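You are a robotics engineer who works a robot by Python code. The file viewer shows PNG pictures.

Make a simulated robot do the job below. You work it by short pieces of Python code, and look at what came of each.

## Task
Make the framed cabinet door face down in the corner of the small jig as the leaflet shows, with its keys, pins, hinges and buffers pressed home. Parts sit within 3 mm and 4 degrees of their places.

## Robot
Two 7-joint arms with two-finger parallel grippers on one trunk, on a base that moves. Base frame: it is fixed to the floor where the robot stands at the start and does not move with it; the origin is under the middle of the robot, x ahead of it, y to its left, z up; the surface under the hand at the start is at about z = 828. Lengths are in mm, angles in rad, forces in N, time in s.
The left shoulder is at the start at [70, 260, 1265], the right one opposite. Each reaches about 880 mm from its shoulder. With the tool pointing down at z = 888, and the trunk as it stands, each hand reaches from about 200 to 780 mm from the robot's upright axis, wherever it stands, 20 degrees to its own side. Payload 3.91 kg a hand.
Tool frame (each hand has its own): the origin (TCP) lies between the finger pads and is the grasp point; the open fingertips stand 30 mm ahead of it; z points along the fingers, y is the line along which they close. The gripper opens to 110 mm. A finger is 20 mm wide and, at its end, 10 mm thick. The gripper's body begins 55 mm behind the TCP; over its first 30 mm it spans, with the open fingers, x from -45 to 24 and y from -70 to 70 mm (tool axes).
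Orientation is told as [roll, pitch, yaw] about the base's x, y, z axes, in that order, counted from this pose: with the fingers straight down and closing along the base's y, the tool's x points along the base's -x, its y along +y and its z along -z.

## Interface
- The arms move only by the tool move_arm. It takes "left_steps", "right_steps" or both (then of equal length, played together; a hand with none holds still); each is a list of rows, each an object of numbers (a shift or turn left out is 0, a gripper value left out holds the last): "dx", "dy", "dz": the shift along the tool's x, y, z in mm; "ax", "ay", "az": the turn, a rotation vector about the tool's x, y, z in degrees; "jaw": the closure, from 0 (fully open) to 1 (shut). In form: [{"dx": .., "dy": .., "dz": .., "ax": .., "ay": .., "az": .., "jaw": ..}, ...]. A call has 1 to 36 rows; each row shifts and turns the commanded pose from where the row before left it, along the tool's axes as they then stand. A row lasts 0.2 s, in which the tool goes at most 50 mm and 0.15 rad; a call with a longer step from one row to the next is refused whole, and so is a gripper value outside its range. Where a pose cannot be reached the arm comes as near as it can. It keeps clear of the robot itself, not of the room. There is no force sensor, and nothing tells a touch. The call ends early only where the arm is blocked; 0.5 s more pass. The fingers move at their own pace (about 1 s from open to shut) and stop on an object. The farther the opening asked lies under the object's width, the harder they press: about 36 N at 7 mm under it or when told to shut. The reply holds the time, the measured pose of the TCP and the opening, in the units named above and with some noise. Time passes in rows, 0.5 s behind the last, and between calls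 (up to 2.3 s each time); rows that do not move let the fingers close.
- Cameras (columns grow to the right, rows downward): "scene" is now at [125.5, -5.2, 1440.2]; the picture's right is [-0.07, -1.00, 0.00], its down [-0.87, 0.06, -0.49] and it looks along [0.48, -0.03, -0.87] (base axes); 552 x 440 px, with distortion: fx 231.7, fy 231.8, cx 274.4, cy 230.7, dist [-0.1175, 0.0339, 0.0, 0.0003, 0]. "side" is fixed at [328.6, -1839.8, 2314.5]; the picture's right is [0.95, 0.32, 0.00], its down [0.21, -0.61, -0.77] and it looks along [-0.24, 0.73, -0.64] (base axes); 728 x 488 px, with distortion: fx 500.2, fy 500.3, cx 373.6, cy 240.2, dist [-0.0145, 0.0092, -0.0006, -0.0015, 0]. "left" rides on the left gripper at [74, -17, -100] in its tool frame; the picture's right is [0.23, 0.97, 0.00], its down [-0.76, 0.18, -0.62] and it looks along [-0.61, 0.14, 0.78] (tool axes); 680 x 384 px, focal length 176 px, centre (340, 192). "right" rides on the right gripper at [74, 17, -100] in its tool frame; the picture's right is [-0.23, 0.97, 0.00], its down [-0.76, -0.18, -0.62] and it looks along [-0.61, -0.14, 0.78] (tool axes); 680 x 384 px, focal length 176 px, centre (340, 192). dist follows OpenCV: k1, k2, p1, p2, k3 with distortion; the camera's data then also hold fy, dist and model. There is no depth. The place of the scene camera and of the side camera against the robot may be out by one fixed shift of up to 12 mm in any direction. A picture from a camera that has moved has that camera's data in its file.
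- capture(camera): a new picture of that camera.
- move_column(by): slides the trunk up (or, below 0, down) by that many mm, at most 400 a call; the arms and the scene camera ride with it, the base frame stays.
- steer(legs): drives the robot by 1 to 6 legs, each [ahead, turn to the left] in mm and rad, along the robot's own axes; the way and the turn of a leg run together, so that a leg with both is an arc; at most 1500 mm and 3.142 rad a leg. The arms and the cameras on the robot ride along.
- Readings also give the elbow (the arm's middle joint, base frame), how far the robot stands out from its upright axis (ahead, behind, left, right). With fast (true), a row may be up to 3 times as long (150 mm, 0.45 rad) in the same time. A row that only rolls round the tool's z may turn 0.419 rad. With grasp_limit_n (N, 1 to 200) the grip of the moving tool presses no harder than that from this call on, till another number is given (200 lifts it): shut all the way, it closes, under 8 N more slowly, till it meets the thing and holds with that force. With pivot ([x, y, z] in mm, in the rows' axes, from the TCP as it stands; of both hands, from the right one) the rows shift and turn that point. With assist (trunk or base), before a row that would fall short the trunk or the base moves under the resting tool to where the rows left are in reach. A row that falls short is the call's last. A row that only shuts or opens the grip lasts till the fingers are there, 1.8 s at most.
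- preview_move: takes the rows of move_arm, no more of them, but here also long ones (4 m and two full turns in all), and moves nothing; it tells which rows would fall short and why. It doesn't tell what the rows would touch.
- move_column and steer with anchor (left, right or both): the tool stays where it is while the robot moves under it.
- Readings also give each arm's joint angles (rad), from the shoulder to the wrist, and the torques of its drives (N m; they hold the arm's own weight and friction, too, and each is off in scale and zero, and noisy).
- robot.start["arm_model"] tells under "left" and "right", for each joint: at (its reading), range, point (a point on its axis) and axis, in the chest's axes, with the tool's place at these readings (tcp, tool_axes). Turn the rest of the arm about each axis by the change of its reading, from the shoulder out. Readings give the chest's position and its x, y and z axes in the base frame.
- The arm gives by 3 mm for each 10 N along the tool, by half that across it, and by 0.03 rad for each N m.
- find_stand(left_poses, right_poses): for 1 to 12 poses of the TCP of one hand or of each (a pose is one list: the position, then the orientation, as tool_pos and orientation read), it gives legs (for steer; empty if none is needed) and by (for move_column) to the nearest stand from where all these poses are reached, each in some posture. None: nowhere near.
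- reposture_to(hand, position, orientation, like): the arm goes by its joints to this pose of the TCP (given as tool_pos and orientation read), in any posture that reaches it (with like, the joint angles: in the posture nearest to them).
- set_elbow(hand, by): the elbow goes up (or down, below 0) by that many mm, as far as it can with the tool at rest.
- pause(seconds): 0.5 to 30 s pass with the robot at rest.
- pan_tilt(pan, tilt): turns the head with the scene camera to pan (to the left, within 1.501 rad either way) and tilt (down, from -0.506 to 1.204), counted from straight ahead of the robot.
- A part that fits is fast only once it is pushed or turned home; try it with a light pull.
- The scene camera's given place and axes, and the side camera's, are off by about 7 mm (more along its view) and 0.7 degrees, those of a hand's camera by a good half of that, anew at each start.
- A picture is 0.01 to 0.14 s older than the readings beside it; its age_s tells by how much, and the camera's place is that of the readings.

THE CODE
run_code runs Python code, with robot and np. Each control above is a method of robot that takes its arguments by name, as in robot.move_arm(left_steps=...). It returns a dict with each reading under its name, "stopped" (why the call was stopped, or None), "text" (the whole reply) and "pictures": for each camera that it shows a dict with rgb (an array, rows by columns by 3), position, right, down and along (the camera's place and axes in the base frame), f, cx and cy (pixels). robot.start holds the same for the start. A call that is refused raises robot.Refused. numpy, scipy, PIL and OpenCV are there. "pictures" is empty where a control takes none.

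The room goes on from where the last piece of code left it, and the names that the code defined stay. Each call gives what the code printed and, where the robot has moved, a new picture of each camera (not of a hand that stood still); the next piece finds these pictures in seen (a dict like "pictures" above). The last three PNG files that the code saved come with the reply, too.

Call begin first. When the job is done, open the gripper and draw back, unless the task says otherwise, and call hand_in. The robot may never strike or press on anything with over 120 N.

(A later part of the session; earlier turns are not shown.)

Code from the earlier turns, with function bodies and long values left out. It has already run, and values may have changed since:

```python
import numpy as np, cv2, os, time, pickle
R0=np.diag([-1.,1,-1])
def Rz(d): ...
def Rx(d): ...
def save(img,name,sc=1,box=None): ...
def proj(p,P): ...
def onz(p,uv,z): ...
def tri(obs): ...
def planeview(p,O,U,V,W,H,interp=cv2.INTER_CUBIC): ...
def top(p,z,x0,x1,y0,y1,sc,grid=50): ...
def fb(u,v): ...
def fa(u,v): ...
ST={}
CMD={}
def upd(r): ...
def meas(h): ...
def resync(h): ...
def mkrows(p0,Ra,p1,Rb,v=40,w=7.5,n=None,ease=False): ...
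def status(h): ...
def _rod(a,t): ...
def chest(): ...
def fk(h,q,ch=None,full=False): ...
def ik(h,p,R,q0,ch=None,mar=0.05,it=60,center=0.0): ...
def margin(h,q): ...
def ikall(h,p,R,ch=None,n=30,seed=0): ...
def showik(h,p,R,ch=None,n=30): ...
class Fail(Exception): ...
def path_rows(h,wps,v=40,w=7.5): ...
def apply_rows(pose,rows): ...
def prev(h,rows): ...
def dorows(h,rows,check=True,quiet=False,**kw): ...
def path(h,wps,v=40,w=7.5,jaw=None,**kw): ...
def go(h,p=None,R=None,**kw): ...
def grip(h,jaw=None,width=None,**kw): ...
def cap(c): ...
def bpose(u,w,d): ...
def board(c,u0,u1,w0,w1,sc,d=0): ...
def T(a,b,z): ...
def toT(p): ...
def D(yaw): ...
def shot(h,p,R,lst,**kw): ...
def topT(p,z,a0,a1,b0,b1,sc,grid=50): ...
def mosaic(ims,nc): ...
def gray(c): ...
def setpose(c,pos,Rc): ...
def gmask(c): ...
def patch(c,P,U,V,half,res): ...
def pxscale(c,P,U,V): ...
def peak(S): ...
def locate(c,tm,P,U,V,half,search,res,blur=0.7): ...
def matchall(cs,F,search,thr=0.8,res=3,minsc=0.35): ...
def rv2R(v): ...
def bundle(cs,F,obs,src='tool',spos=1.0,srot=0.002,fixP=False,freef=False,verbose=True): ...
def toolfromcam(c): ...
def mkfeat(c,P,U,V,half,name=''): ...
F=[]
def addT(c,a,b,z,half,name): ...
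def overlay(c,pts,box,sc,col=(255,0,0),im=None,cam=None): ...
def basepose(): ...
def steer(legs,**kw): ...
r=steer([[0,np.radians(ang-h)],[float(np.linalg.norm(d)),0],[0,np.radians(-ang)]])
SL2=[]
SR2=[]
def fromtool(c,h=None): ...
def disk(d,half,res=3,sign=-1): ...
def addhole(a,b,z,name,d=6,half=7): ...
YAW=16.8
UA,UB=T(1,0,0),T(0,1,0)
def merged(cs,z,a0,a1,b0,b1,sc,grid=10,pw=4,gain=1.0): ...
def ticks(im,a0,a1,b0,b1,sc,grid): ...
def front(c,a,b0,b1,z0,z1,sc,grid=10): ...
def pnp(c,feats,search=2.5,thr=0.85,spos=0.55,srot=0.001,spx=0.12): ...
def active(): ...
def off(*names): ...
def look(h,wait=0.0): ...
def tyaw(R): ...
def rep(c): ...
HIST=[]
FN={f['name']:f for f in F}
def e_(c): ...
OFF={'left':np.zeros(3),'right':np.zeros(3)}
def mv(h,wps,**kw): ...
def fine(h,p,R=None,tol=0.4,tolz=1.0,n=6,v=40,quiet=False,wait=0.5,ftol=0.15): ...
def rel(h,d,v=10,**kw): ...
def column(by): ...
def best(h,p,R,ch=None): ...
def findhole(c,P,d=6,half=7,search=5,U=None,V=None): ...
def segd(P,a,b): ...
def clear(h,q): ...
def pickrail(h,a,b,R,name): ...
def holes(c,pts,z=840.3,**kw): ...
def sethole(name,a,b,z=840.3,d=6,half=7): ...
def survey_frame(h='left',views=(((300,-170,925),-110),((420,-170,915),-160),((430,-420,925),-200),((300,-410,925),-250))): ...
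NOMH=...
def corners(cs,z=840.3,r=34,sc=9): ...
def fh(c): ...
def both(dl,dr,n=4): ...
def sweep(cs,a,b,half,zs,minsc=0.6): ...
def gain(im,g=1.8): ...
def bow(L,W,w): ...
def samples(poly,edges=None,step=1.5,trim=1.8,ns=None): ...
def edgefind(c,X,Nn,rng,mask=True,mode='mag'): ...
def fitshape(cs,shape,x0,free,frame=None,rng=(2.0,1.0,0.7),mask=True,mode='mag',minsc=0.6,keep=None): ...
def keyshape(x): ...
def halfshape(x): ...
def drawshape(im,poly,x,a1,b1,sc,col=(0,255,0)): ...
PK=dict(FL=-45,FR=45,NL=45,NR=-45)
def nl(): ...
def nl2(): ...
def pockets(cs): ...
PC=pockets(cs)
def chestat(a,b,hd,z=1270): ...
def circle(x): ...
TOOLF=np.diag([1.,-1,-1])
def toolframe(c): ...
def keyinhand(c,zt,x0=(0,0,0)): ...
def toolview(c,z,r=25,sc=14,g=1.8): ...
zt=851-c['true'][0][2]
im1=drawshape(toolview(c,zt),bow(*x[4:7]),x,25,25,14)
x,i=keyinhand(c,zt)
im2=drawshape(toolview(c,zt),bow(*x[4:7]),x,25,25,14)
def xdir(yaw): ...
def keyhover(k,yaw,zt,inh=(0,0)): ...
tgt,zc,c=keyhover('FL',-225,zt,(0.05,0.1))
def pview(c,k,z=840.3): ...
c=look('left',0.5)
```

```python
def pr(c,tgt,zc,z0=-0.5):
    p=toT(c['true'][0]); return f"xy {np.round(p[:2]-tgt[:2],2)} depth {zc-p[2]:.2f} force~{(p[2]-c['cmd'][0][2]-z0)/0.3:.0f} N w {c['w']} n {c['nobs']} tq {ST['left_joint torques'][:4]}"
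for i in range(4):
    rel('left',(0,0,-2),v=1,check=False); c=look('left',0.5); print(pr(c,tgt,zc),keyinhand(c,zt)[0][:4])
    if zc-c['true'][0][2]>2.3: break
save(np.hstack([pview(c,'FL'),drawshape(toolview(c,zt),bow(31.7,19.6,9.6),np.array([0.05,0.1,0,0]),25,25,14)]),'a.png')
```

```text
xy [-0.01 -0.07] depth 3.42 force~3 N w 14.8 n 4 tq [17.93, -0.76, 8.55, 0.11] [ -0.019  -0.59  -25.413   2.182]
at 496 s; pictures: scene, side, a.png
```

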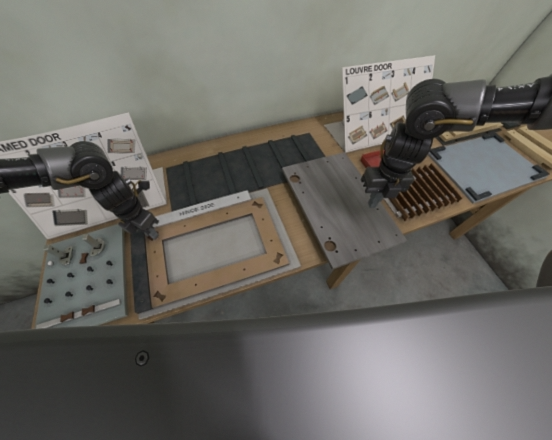

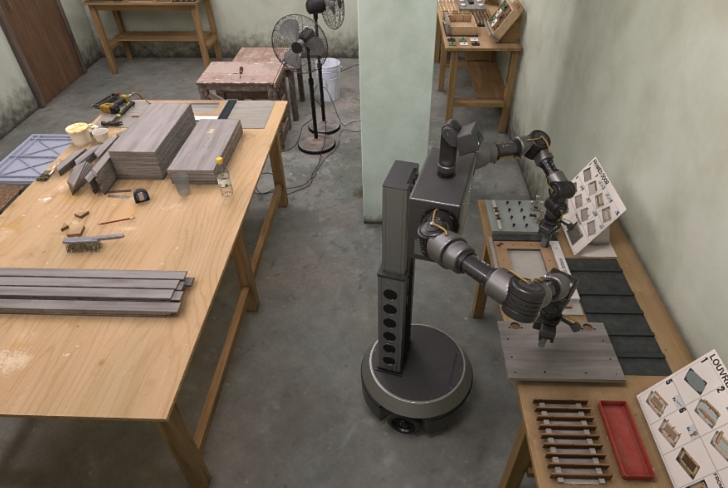

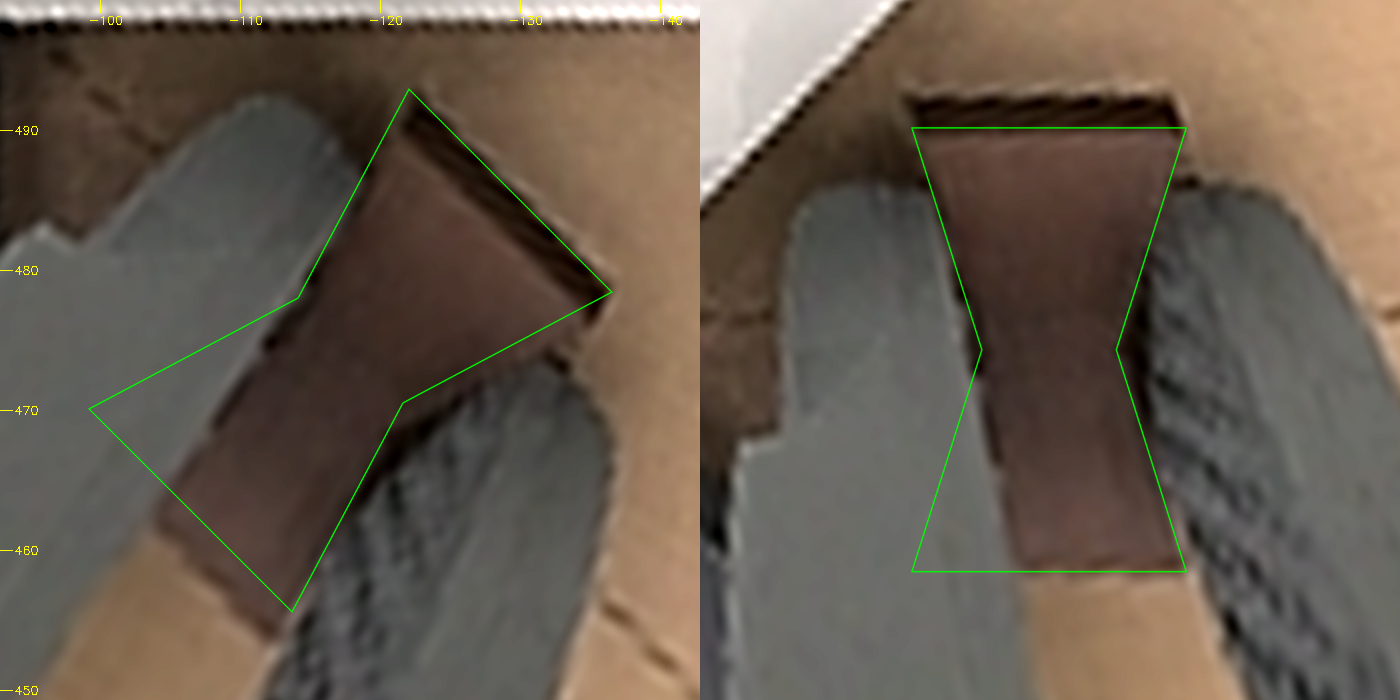

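```python
def press(xy,ztop,zhome,yaw,fmax=45,step=3,verbose=True,tol=0.6):
    R=D(yaw) if np.isscalar(yaw) else yaw
    c=fine('left',(xy[0],xy[1],ztop+30+3),R,tol=tol,ftol=0.6,v=6,tolz=1.0,quiet=True,n=4); z0=OFF['left'][2]; log=[]
    for i in range(20):
        rel('left',(0,0,-step),v=1.5,check=False); c=look('left',0.5); p=toT(c['true'][0]); f=(p[2]-c['cmd'][0][2]-z0)/0.3
        log.append((round(p[2]-30-zhome,2),round(f)))
        if f>fmax: break
    if verbose: print('press (height over home, N):',[(float(a),b) for a,b in log],'xy',np.round(p[:2]-xy[:2],2),'n',c['nobs'])
    rel('left',(0,0,p[2]-c['cmd'][0][2]-z0+12),v=6,check=False)
    return log
grip('left',width=24); rel('left',(0,0,14),v=5); grip('left',1.0)
c=look('left',0.5); im1=pview(c,'FL')
press(PC['FL'],845,840.3,-225,fmax=35,step=2)
rel('left',np.r_[-30*xdir(-225)[:2],12],v=15); c=look('left',0.5)
save(np.hstack([im1,pview(c,'FL')]),'a.png')
```

```text
left t=496.6 pos [488.1  25.3 869.2] ori [  0.1   0.1 151.9] w 24.0 err [ 1.3  1.3 -0.2] rot [-0.1  0.   0.4] q [1.511, 0.806, -1.998, 1.772, -1.114, -0.127, -1.145]
left t=498.4 pos [487.8  24.5 883.2] ori [  0.1   0.  151.9] w 0.0 err [ 1.   0.5 -0.2] rot [-0.1  0.1  0.3] q [1.538, 0.813, -1.99, 1.798, -1.141, -0.117, -1.129]
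press (height over home, N): [(6.62, 1), (4.12, 0), (2.82, 2), (1.18, 3), (-0.37, 5), (-0.37, 11), (-0.37, 18), (-0.41, 24), (-0.41, 31), (-0.4, 38)] xy [-0.35  0.21] n 5
at 514 s; pictures: scene, left, side, a.png
```

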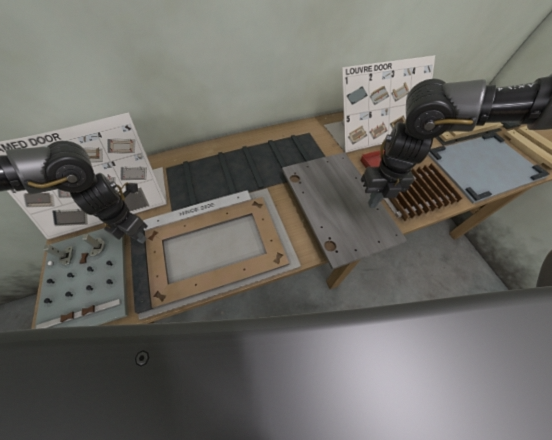

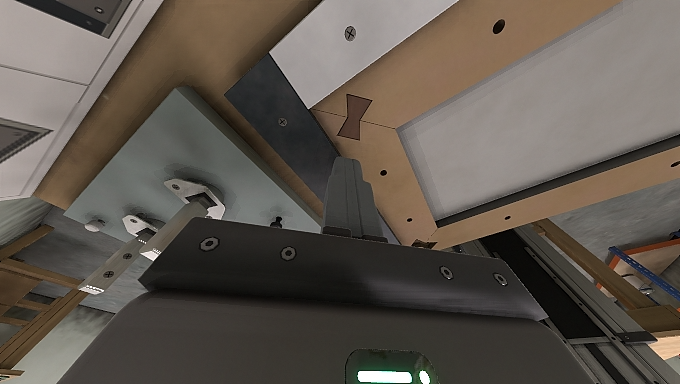

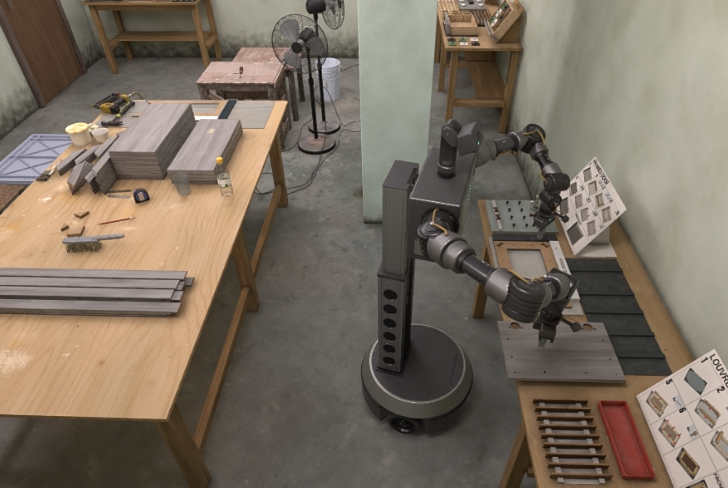

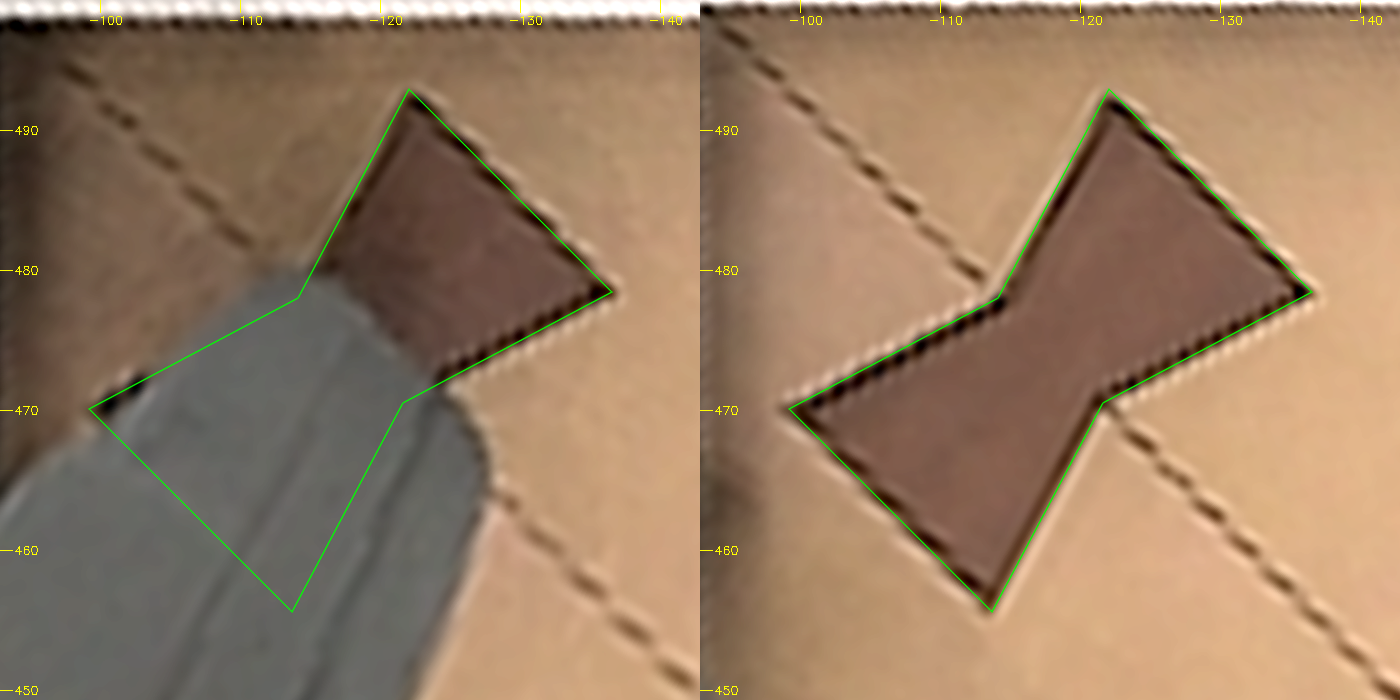

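```python
def pickkey(a,b,ztop,yaw,zsafe=915):
    mv('left',[((a,b,zsafe),D(yaw))],jaw=1-34/110,quiet=True)
    fine('left',(a,b,ztop+42),D(yaw),tol=0.9,ftol=0.6,v=15,quiet=True,n=3)
    c=fine('left',(a,b,ztop+26.2),D(yaw),tol=0.8,ftol=0.6,v=8,tolz=0.45,n=5)
    grip('left',1.0,quiet=True); c=look('left',0.5); zt=ztop-c['true'][0][2]
    rel('left',(0,0,10),v=5); rel('left',(0,0,max(25,zsafe-ztop-36)),v=15); c=look('left',0.5)
    x,i=keyinhand(c,zt); print('zt',zt,x[:4],i,c['w'])
    return zt,x,drawshape(toolview(c,zt),bow(*x[4:7]),x,25,25,14)
def hover(h,p,R,tol=0.3,n=8):
    "average the steady offset, and stop when a landing is close"
    p=np.array(p,float); offs=[]
    mv(h,[(p,R)],v=4,quiet=True)
    for i in range(n):
        c=look(h,0.5); e=toT(c['true'][0])-p; offs.append(c['true'][0]-CMD[h][0]); OFF[h]=np.mean(offs,0)
        if np.hypot(*e[:2])<tol and abs(e[2])<0.8: break
        if i<n-1: go(h,T(*p)-OFF[h]-0.35*T(*e),quiet=True,check=False)
    print('hover',i,np.round(e,2),'n',c['nobs']); return c
def keyhover(k,yaw,zt,inh=(0,0)):
    a,b=PC[k]; xd=xdir(yaw); p=np.array([a,b,0.])-xd*30+[0,0,890]
    mv('left',[((p[0],p[1],912),D(yaw)),(p,None)],quiet=True); c=look('left',0.7); print(rep(c),c.get('seen'))
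    hs=[fitshape([c],halfshape,[a,b,840.3,PK[k]+th,32.3,20.5,10.6],[0,1],mode='up',minsc=0.7)[0] for th in(0,180)]
    d=Rz(-PK[k])[:2,:2]@(hs[0][:2]-hs[1][:2]); m=(hs[0][:2]+hs[1][:2])/2; print(k,'pocket',m,'before',PC[k],'gap/offset',d)
    PC[k]=(m+PC[k])/2
    tgt=np.r_[PC[k],0]-Rz(yaw)@R0@TOOLF@np.r_[inh,0]; zc=840.3-zt+7.6
    fine('left',tgt+[0,0,zc+8],D(yaw),tol=0.9,ftol=0.5,v=15,quiet=True,n=3)
    c=hover('left',tgt+[0,0,zc+1.2],None,tol=0.35)
    return tgt,zc,c
def keydown(tgt,zc):
    z0=OFF['left'][2]
    for i in range(4):
        rel('left',(0,0,-3 if i==0 else -1.5),v=1,check=False); c=look('left',0.5); print(pr(c,tgt,zc,z0))
        if zc-c['true'][0][2]>2.2: return True
    return False
zt,x,im=pickkey(294,80.3,851,-90)
mv('left',[((380,-200,915),D(-120))],quiet=True)
tgt,zc,c=keyhover('FR',-135,zt,(0.0,0.1))
ok=keydown(tgt,zc); print(ok)
save(np.hstack([im,pview(HIST[-1],'FR')]),'a.png')
```

```text
left fine 1 err [-0.42 -0.43 -0.15] true [293.58  79.87 877.05] yaw -90.10 -cmd [ 0.66 -0.53 -1.29] [-0.17 -0.28 -0.2 ] -read [ 1.03 -0.61 -0.05] n 13 w 34.3
zt -25.705773737680033 [ -0.398   0.312 -25.706  -0.3  ] {'n': 26, 'views': 1, 'mad': 0.12} 14.9
true [ 454.57 -481.29  891.81] yaw -134.74 -cmd [2.57 1.69 0.53] [ 0.02 -0.37  0.26] -read [ 0.39  0.34 -0.19] n 4 w 14.9 ['p_dF1', 'rF', 'rN', 'nR']
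FR pocket [ 473.987 -462.587] before [ 473.879 -462.289] gap/offset [ 0.164 -0.393]
hover 7 [-0.18 -0.54  0.43] n 2
xy [0.42 0.28] depth 0.17 force~6 N w 14.8 n 3 tq [21.28, -3.1, 6.71, -1.7]
xy [-0.38  0.34] depth 3.16 force~1 N w 14.8 n 2 tq [22.47, -2.03, 7.41, -1.97]
True
at 543 s; pictures: scene, left, side, a.png
```

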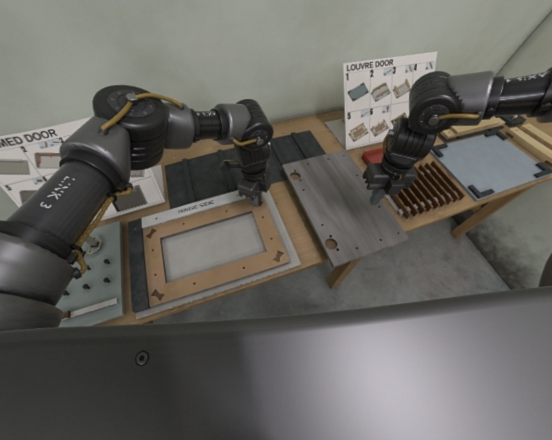

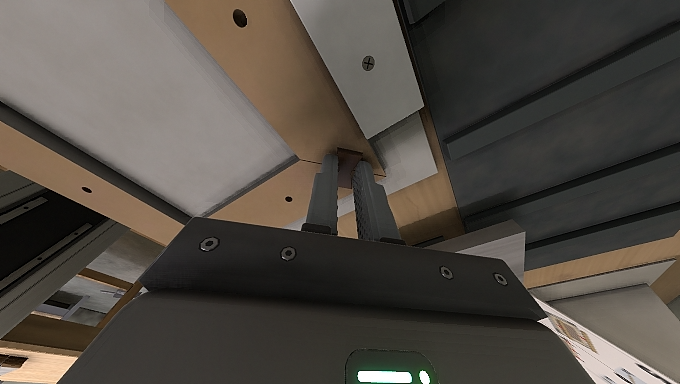

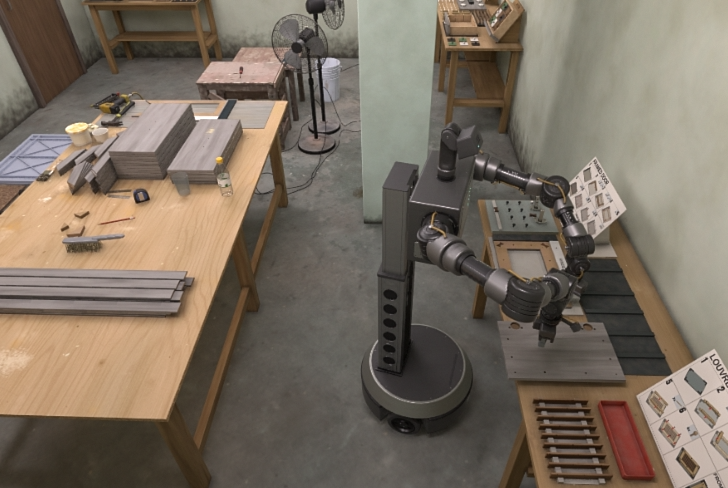

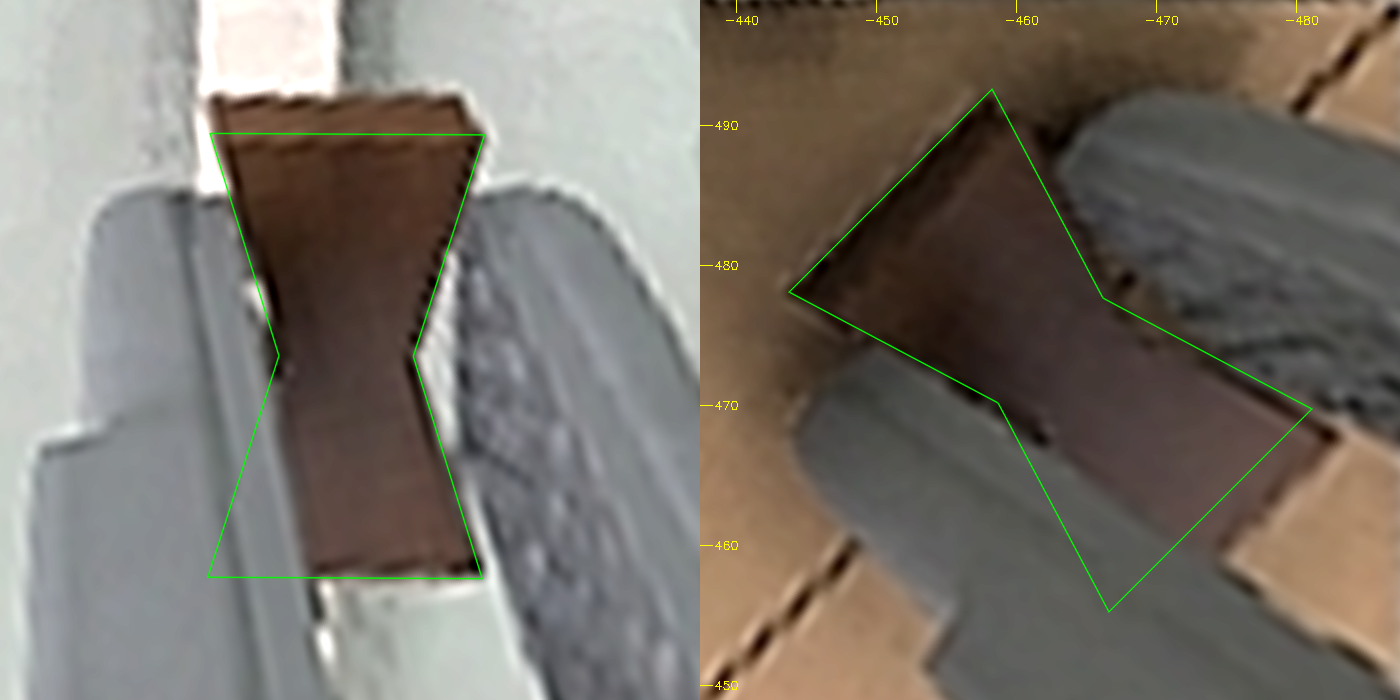

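```python
def keyfinish(k,yaw,fmax=35):
    grip('left',width=24,quiet=True); rel('left',(0,0,14),v=5); 
    rel('left',np.r_[-18*xdir(yaw)[:2],0],v=15,jaw=1.0); grip('left',1.0,quiet=True)
    c1=look('left',0.5); p0=CMD['left'][0].copy()
    press(PC[k],843,840.3,yaw,fmax=fmax,step=2)
    go('left',p0,quiet=True,v=15); c2=look('left',0.5)
    for c in(c1,c2): print(fitshape([c],keyshape,[*PC[k],840.3,PK[k],30.8,18.7,8.7],[0,1,3],mode='down',rng=(1.0,0.7))[0][:4],fitshape([c],keyshape,[*PC[k],840.3,PK[k],32.3,20.5,10.6],[0,1,3],mode='up',rng=(1.0,0.7))[0][:4])
    return np.hstack([pview(c1,k),pview(c2,k)])
save(keyfinish('FR',-135),'a.png')
```

```text
press (height over home, N): [(4.17, 2), (1.9, 2), (0.14, 2), (-0.59, 7), (-0.67, 13), (-0.67, 20), (-0.71, 26), (-0.71, 33), (-0.79, 39)] xy [0.17 0.45] n 3
[ 473.759 -462.699  840.3     46.063] [ 473.838 -462.524  840.3     44.66 ]
[ 473.679 -462.756  840.3     45.866] [ 473.76  -462.58   840.3     44.659]
at 563 s; pictures: scene, left, side, a.png
```

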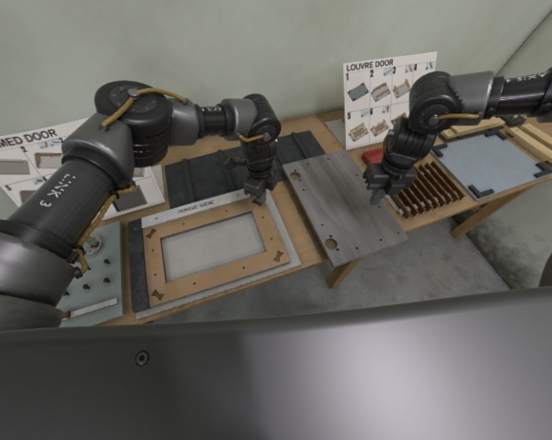

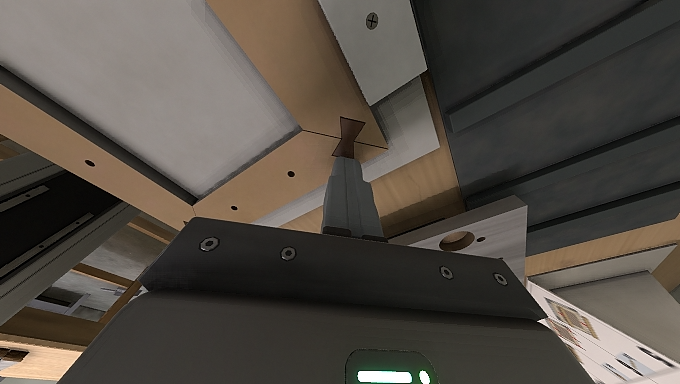

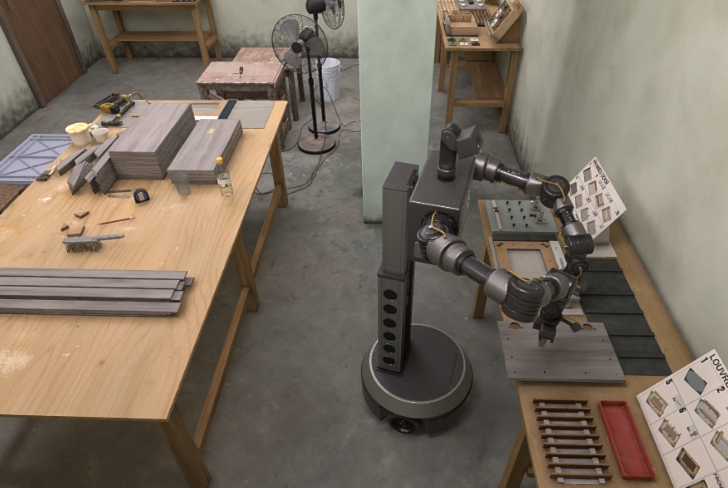

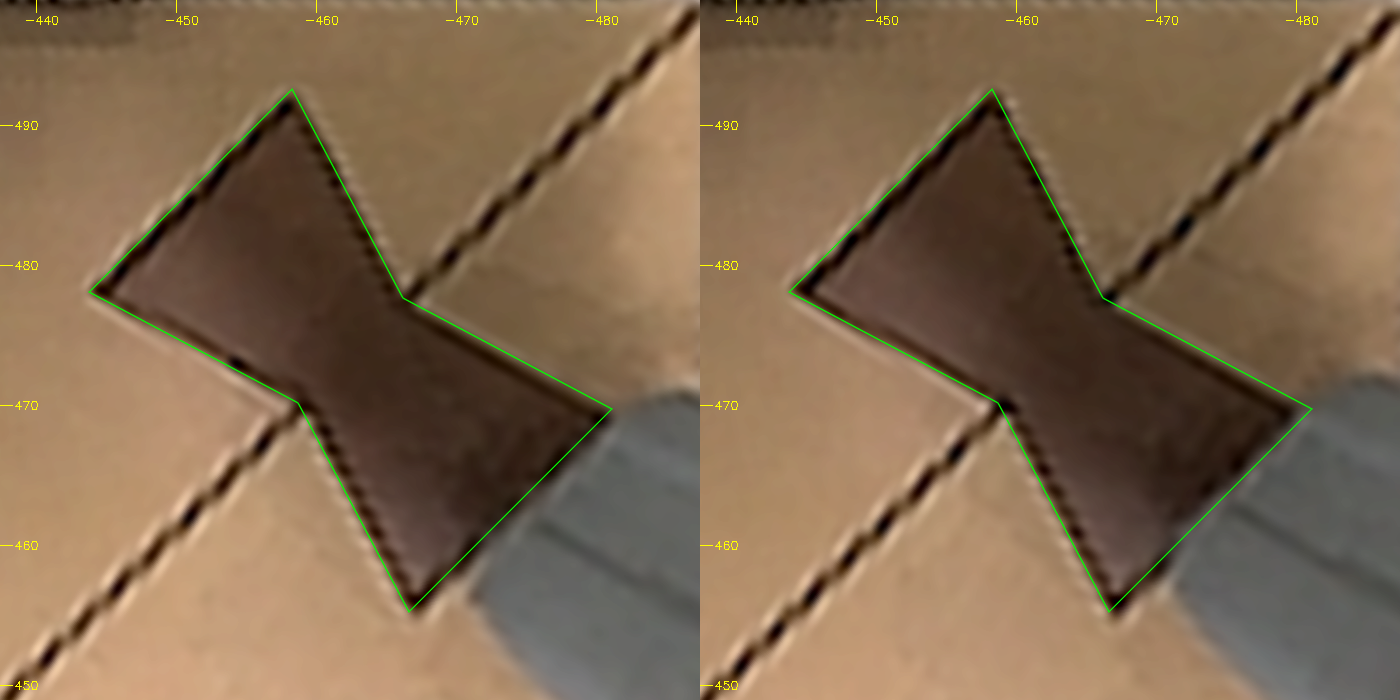

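```python
def ringfit(c,P,d,search=2.5,sign=1,U=None,V=None,res=4):
    "centre of a round edge (dark inside for sign=1) by a gradient vote"
    U=-UB if U is None else U; V=-UA if V is None else V
    half=d/2+search+2; im,ok=patch(c,P,U,V,half,res); n=im.shape[0]//2
    if ok.mean()<0.4: return None
    im=cv2.GaussianBlur(np.log(np.maximum(im,0)+25),(0,0),0.35*res); gy,gx=np.gradient(im); gx*=res; gy*=res
    m=np.hypot(gx,gy); k=np.tanh(m/0.15)/np.maximum(m,1e-6)*(0.7+0.3*np.minimum(m/0.5,1)); gx*=k; gy*=k
    r=int((d/2+1.2)*res); g=np.arange(-r,r+1)/res; X,Y=np.meshgrid(g,g); rr=np.hypot(X,Y)+1e-6; w=np.exp(-((rr-d/2)/0.4)**2/2); w/=w.sum()
    S=sign*(cv2.matchTemplate(gx.astype(np.float32),(w*X/rr).astype(np.float32),cv2.TM_CCORR)+cv2.matchTemplate(gy.astype(np.float32),(w*Y/rr).astype(np.float32),cv2.TM_CCORR))
    pk=peak(S)
    if pk is None: return None
    Q=P+(pk[0]*U+pk[1]*V)/res
    if patch(c,Q,U,V,d/2+1.5,1)[1].min()<1: return None
    return Q,pk[2]
def matchall(cs,F,search,thr=0.8,res=3,minsc=0.35):
    obs=[]
    for j,f in enumerate(F):
        P,U,V,half=f['P'],f['U'],f['V'],f['half']
        for i,c in enumerate(cs):
            sc=pxscale(c,P,U,V)
            if sc<minsc: continue
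            if 'ring' in f and sc>0.7:
                r=ringfit(c,P,f['ring'],search,f.get('sign',1))
                if r is not None and r[1]>0.45: obs.append((i,j,*proj(c,r[0]),r[1]))
                continue
            r=locate(c,f['tm'],P,U,V,half,search,res)
            if r is not None and r[1]>thr: obs.append((i,j,*proj(c,r[0]),r[1]))
    return np.array(obs)
for c in HIST[-14:-8]+HIST[-2:]:
    print([(n,d,None if (r:=ringfit(c,FN[n]['P'],d)) is None else (np.round(toT(r[0])[:2],2).tolist(),round(float(r[1]),2))) for n,d in(('fR',6.4),('rF',6.4),('wscrewR',7))])
c=HIST[-3]
print([(d,round(float(ringfit(c,FN['fR']['P'],d)[1]),2),round(float(ringfit(c,FN['wscrewR']['P'],d)[1]),2)) for d in(5.6,6,6.4,6.8,7.2)])
```

```text
[('fR', 6.4, None), ('rF', 6.4, ([413.35, -462.46], 0.95)), ('wscrewR', 7, None)]
[('fR', 6.4, None), ('rF', 6.4, ([413.35, -462.21], 0.96)), ('wscrewR', 7, ([519.72, -410.17], 0.79))]
[('fR', 6.4, None), ('rF', 6.4, ([413.36, -462.21], 0.96)), ('wscrewR', 7, ([519.68, -410.22], 0.8))]
[('fR', 6.4, ([473.95, -360.24], 0.88)), ('rF', 6.4, ([413.46, -462.12], 0.96)), ('wscrewR', 7, ([519.73, -410.22], 0.8))]
[('fR', 6.4, None), ('rF', 6.4, ([413.38, -462.16], 0.96)), ('wscrewR', 7, ([519.67, -410.24], 0.8))]
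[('fR', 6.4, ([473.85, -360.25], 0.89)), ('rF', 6.4, ([413.38, -462.18], 0.96)), ('wscrewR', 7, ([519.65, -410.22], 0.8))]
[('fR', 6.4, None), ('rF', 6.4, ([413.48, -462.11], 0.96)), ('wscrewR', 7, ([519.66, -410.28], 0.79))]
[('fR', 6.4, None), ('rF', 6.4, ([413.22, -462.48], 0.95)), ('wscrewR', 7, ([519.82, -410.65], 0.8))]
Traceback (most recent call last):
  File "code66", line 33, in <module>
    print([(d,round(float(ringfit(c,FN['fR']['P'],d)[1]),2),round(float(ringfit(c,FN['wscrewR']['P'],d)[1]),2)) for d in(5.6,6,6.4,6.8,7.2)])
                          ~~~~~~~~~~~~~~~~~~~~~~~~~~^^^
TypeError: 'NoneType' object is not subscriptable
at 563 s; pictures: none, as the robot has not moved
```

```python
FN={f['name']:f for f in F}
def ringmean(cs,P,d,minsc=0.9,sign=1):
    Q=[];W=[]
    for c in cs:
        s_=pxscale(c,P,UA,UB)
        if s_<minsc: continue
        r=ringfit(c,P,d,sign=sign)
        if r is not None and r[1]>0.5: Q.append(r[0]);W.append(s_**2)
    if not Q: return None,0,0
    return np.average(Q,0,W),len(Q),np.std(Q,0)
for n in('wscrewL','wscrewR'):
    Q,k,sd=ringmean(SL2+SR2,FN[n]['P'],7); print(n,toT(FN[n]['P']),toT(Q),k,sd); FN[n]['P']=Q; FN[n]['ring']=7; FN[n]['tm']=disk(7,6); FN[n]['half']=6
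for n in NOMH: FN[n]['ring']=6.4
for n in FN:
    if n.startswith('p_'): FN[n]['ring']=8 if n.startswith('p_d') else 5 if n.startswith('p_b') else 6.4
def findhole(c,P,d=6.4,half=7,search=4,U=None,V=None):
    r=ringfit(c,np.array(P,float),d,search,1,U,V)
    return (None,0) if r is None else (r[0],r[1]+0.3)
mv('left',[((400,-300,920),D(-120))],quiet=True)
steer([[-50,0]])
zt,x,im=pickkey(293.9,138,851,-90)
mv('left',[((290,-80,912),D(-120))],quiet=True)
tgt,zc,c=keyhover('NL',-135,zt,(0.0,0.1))
ok=keydown(tgt,zc); print(ok)
save(np.hstack([im,pview(HIST[-1],'NL')]),'a.png')
```

```text
wscrewL [ 519.577 -140.84   846.357] [ 519.667 -140.571  846.357] 4 [0.048 0.099 0.   ]
wscrewR [ 519.56  -410.25   846.266] [ 519.259 -410.188  846.266] 2 [0.206 0.    0.   ]
base [-126.5 -314.9  -15.1] chest [-125.139 -315.183 1271.   ] t 566.5
left fine 1 err [0.09 0.1  0.23] true [293.99 138.1  877.43] yaw -90.07 -cmd [0.5  0.24 0.49] [ 0.06 -0.15 -0.14] -read [ 0.52 -1.12 -0.07] n 9 w 34.2
zt -26.198020279194907 [ -0.185   0.151 -26.198   0.124] {'n': 24, 'views': 1, 'mad': 0.1} 15.0
true [ 250.55 -137.48  889.76] yaw -134.98 -cmd [-1.25  1.63  0.26] [-0.05 -0.24  0.02] -read [0.95 0.04 1.16] n 2 w 15.0 ['fL', 'lN']
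NL pocket [ 273.324 -117.477] before [ 273.517 -117.65 ] gap/offset [ 0.246 -0.08 ]
hover 1 [-0.29  0.09  0.32] n 4
xy [-0.09  0.18] depth 1.10 force~2 N w 15.0 n 4 tq [13.76, -0.84, 6.47, 2.4]
xy [0.03 0.14] depth 2.59 force~2 N w 15.0 n 4 tq [13.99, -1.53, 6.84, 1.73]
True
at 589 s; pictures: scene, right, left, side, a.png
```

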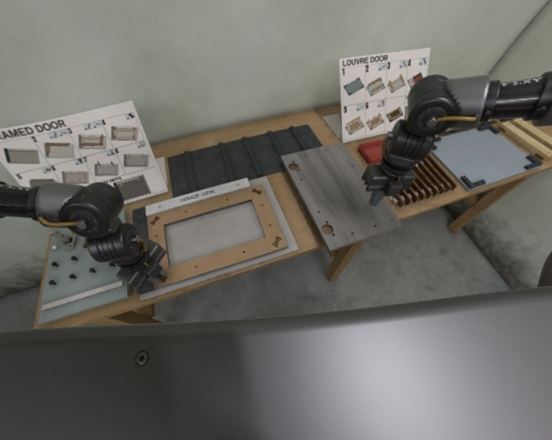

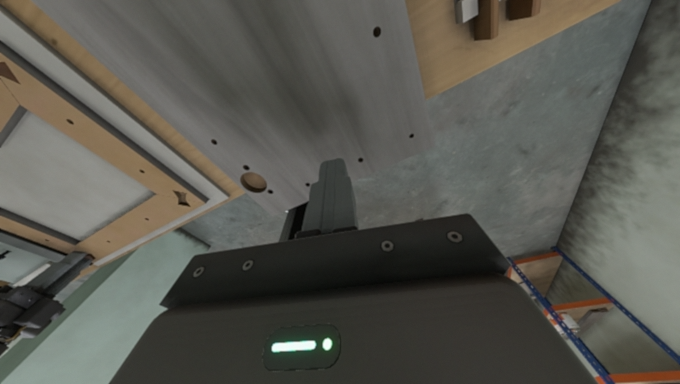

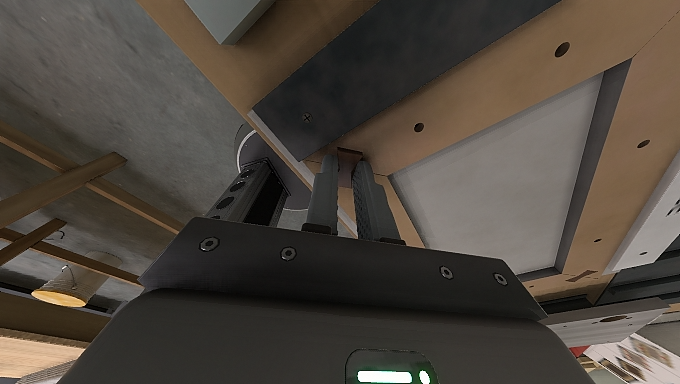

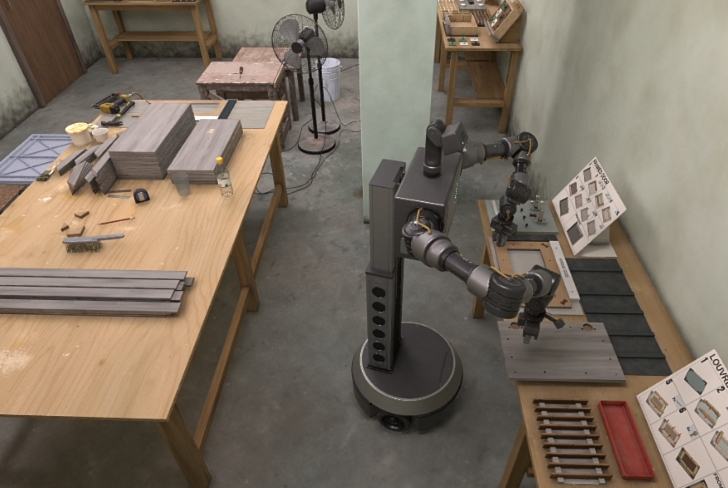

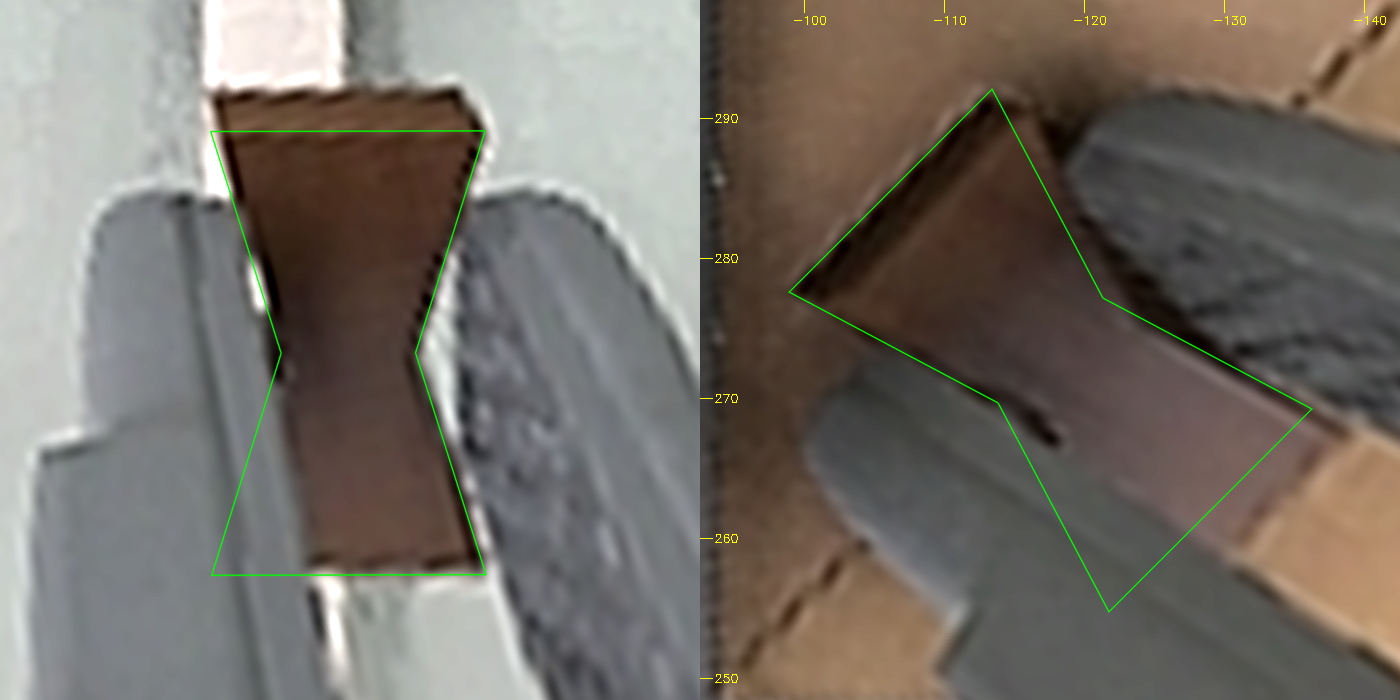

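```python
save(keyfinish('NL',-135),'a.png')
mv('left',[((280,-150,905),None),((295,-440,905),D(-225))],quiet=True)
def pocketcheck(k,c):
    hs=[fitshape([c],halfshape,[*PC[k],840.3,PK[k]+th,32.3,20.5,10.6],[0,1],mode='up',minsc=0.7)[0] for th in(0,180)]
    d=Rz(-PK[k])[:2,:2]@(hs[0][:2]-hs[1][:2]); print(k,hs[0][:2],hs[1][:2],'gap/offset',d); return (hs[0][:2]+hs[1][:2])/2,d
c=look('left',0.7); print(rep(c),fh(c)); pocketcheck('NR',c)
save(pview(c,'NR'),'b.png')
```

```text
press (height over home, N): [(4.95, 2), (2.69, 2), (1.04, 3), (0.3, 7), (0.03, 13), (0.05, 19), (0.03, 26), (-0.26, 32), (-0.22, 39)] xy [ 0.68 -0.67] n 4
[ 273.236 -117.662  840.3     45.99 ] [ 273.312 -117.506  840.3     44.671]
[ 273.243 -117.435  840.3     45.695] [ 273.361 -117.272  840.3     44.587]
true [ 294.5  -441.36  904.34] yaw 135.15 -cmd [-1.71  0.06  0.24] [-0.02 -0.53  0.15] -read [-1.02  1.14  0.24] n 5 w 0.0 {'lF': (414.12, -118.02), 'lN': (334.52, -118.34), 'rN': (333.02, -461.89), 'nR': (273.14, -359.78)}
NR [ 272.828 -461.744] [ 272.742 -461.876] gap/offset [-0.033  0.154]
at 611 s; pictures: scene, left, side, a.png, b.png
```

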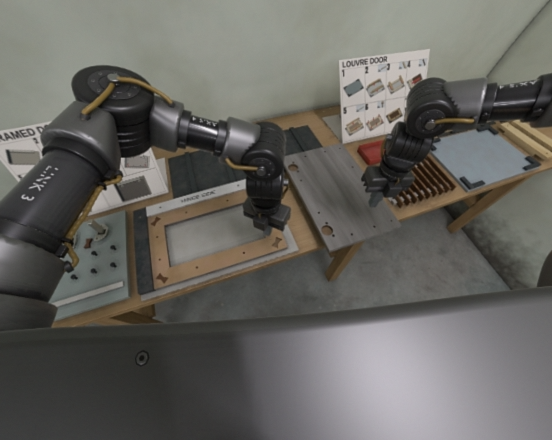

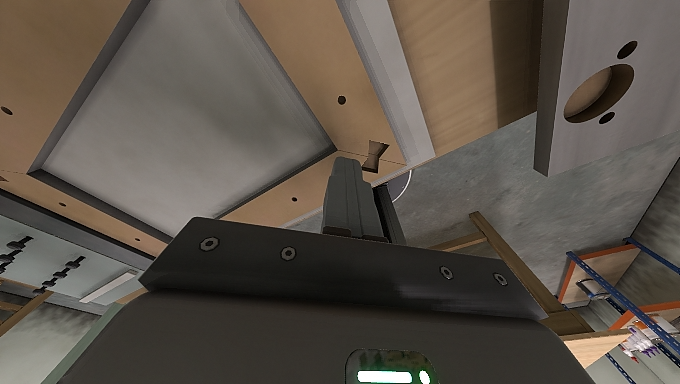

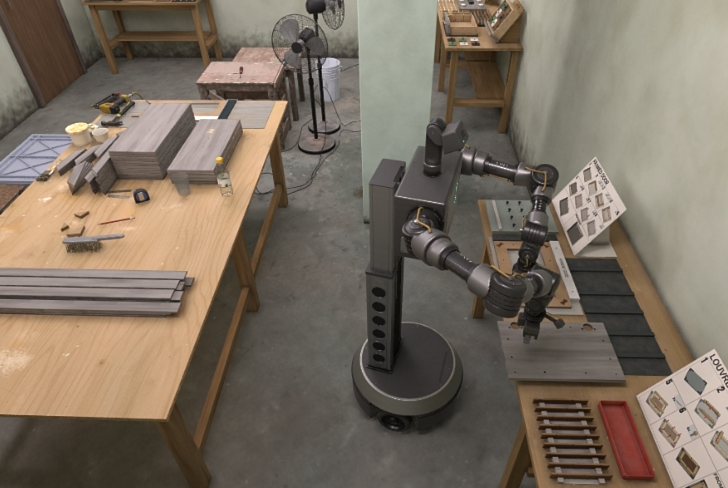

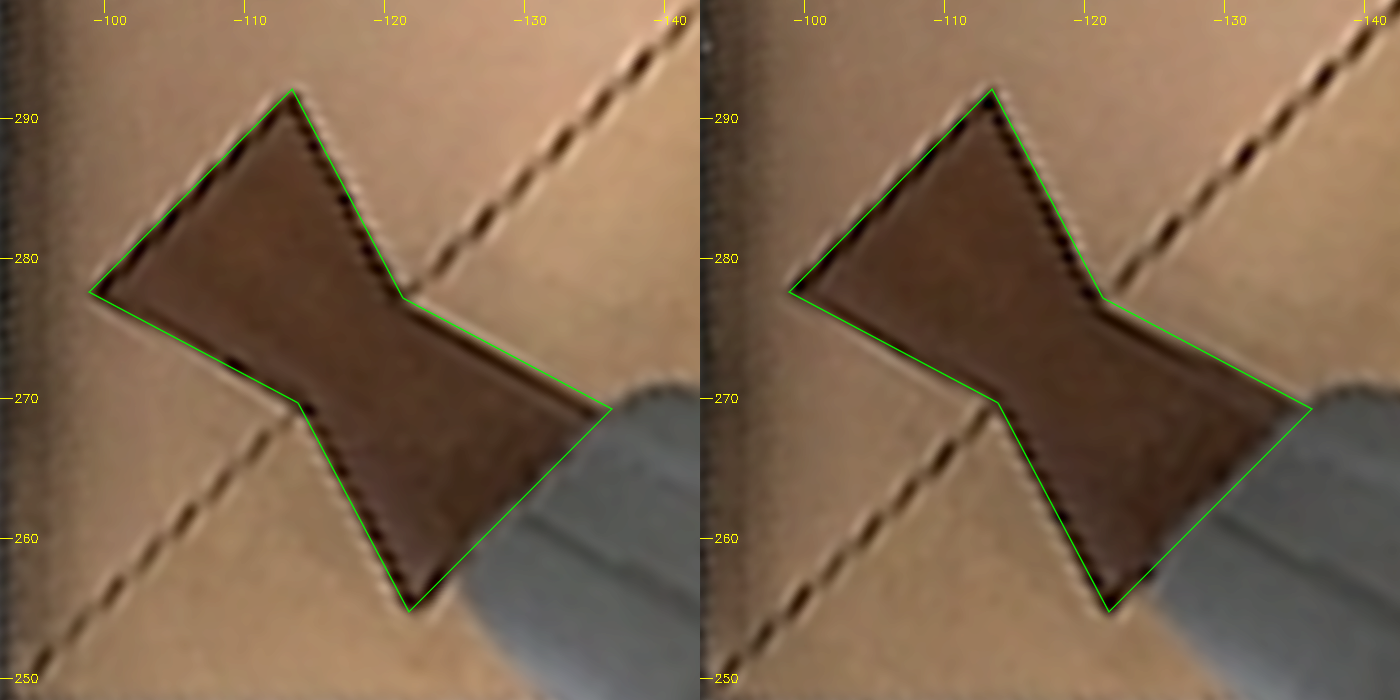

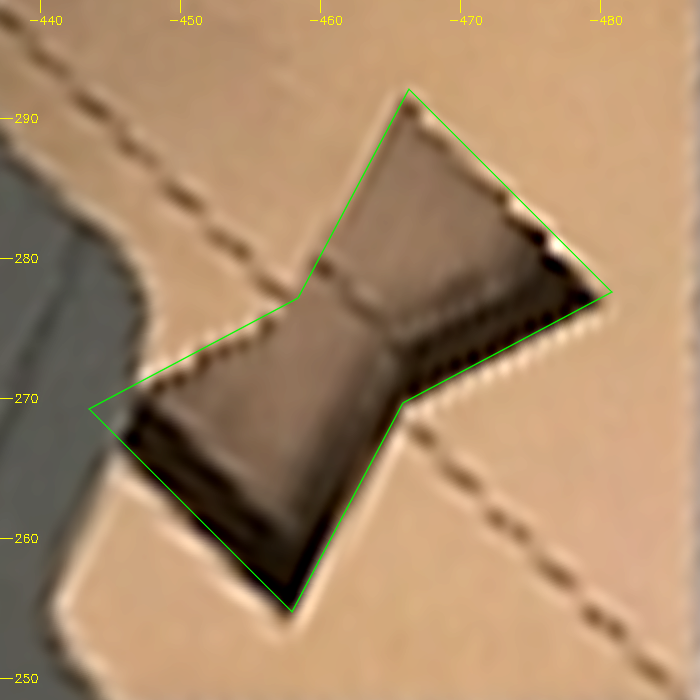

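```python
sethole('rF',413.3,-462.3); sethole('rN',333.1,-462.05); PC['NR']=np.array([272.9,-461.9])
mv('left',[((330,-200,960),D(-170))],jaw=0,quiet=True)
SH=[]
for p,R in[((430,105,965),D(-180)),((490,40,965),D(-100)),((490,170,965),D(-260)),((500,110,965),D(-320)),((470,110,970),Rz(YAW)@Rx(25)@Rz(-270)@R0),((470,110,975),Rz(YAW)@Rx(-25)@Rz(-90)@R0)]:
    try:
        mv('left',[(p,R)],quiet=True); SH.append(look('left',0.6)); print(rep(SH[-1]),clear('left',ST['left_joint angles']))
    except Fail as e: print(e)
save(mosaic([cv2.resize(gain(c['rgb'][:230,110:570],1.3),None,fx=1.5,fy=1.5,interpolation=cv2.INTER_CUBIC) for c in SH],2),'a.png')
```

```text
true [430.72 104.35 967.02] yaw 179.98 -cmd [-0.49  0.78  2.92] [ 0.11 -0.08 -0.02] -read [-0.22 -0.99  0.82] n 10 w 109.8 {'leaf': 161, 'wall': 302, 'elbow': array([ 235.,  221., 1293.])}
true [489.96  38.7  965.99] yaw -99.89 -cmd [-1.25  0.13  1.89] [-0.07 -0.38  0.11] -read [ 1.18 -0.82 -0.01] n 31 w 109.8 {'leaf': 114, 'wall': 272, 'elbow': array([ 295.,  162., 1291.])}
true [490.47 169.13 966.8 ] yaw 100.05 -cmd [-0.73  0.56  2.71] [ 0.02 -0.38  0.05] -read [ 0.45 -1.1   0.8 ] n 9 w 109.8 {'leaf': 115, 'wall': 271, 'elbow': array([ 262.,  195., 1300.])}
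left hand would fall short: row 6, 7, 8 (row 6: joint 3, 7 at its end (1 is at the shoulder); short by 6.0 mm and 0.122 rad; another posture of the arm reaches the last pose; with assist the robot looks for a place from which the rows are in reach)
true [471.36 110.28 970.61] yaw 89.97 -cmd [0.16 1.71 1.52] [ 0.17 -0.3  -0.17] -read [-0.42 -0.59 -0.19] n 14 w 109.8 {'leaf': 130, 'wall': 288, 'elbow': array([ 313.,  134., 1317.])}
left hand would fall short: row 7, 8, 9, 10, 11, 12, 13, 14, 15, 16, 17, 18, 19, 20, 21, 22, 23, 24 (row 7: joint 3, 7 at its end (1 is at the shoulder); short by 1.0 mm and 0.07 rad; another posture of the arm reaches the last pose; with assist the robot looks for a place from which the rows are in reach)
at 627 s; pictures: scene, left, side, a.png
```

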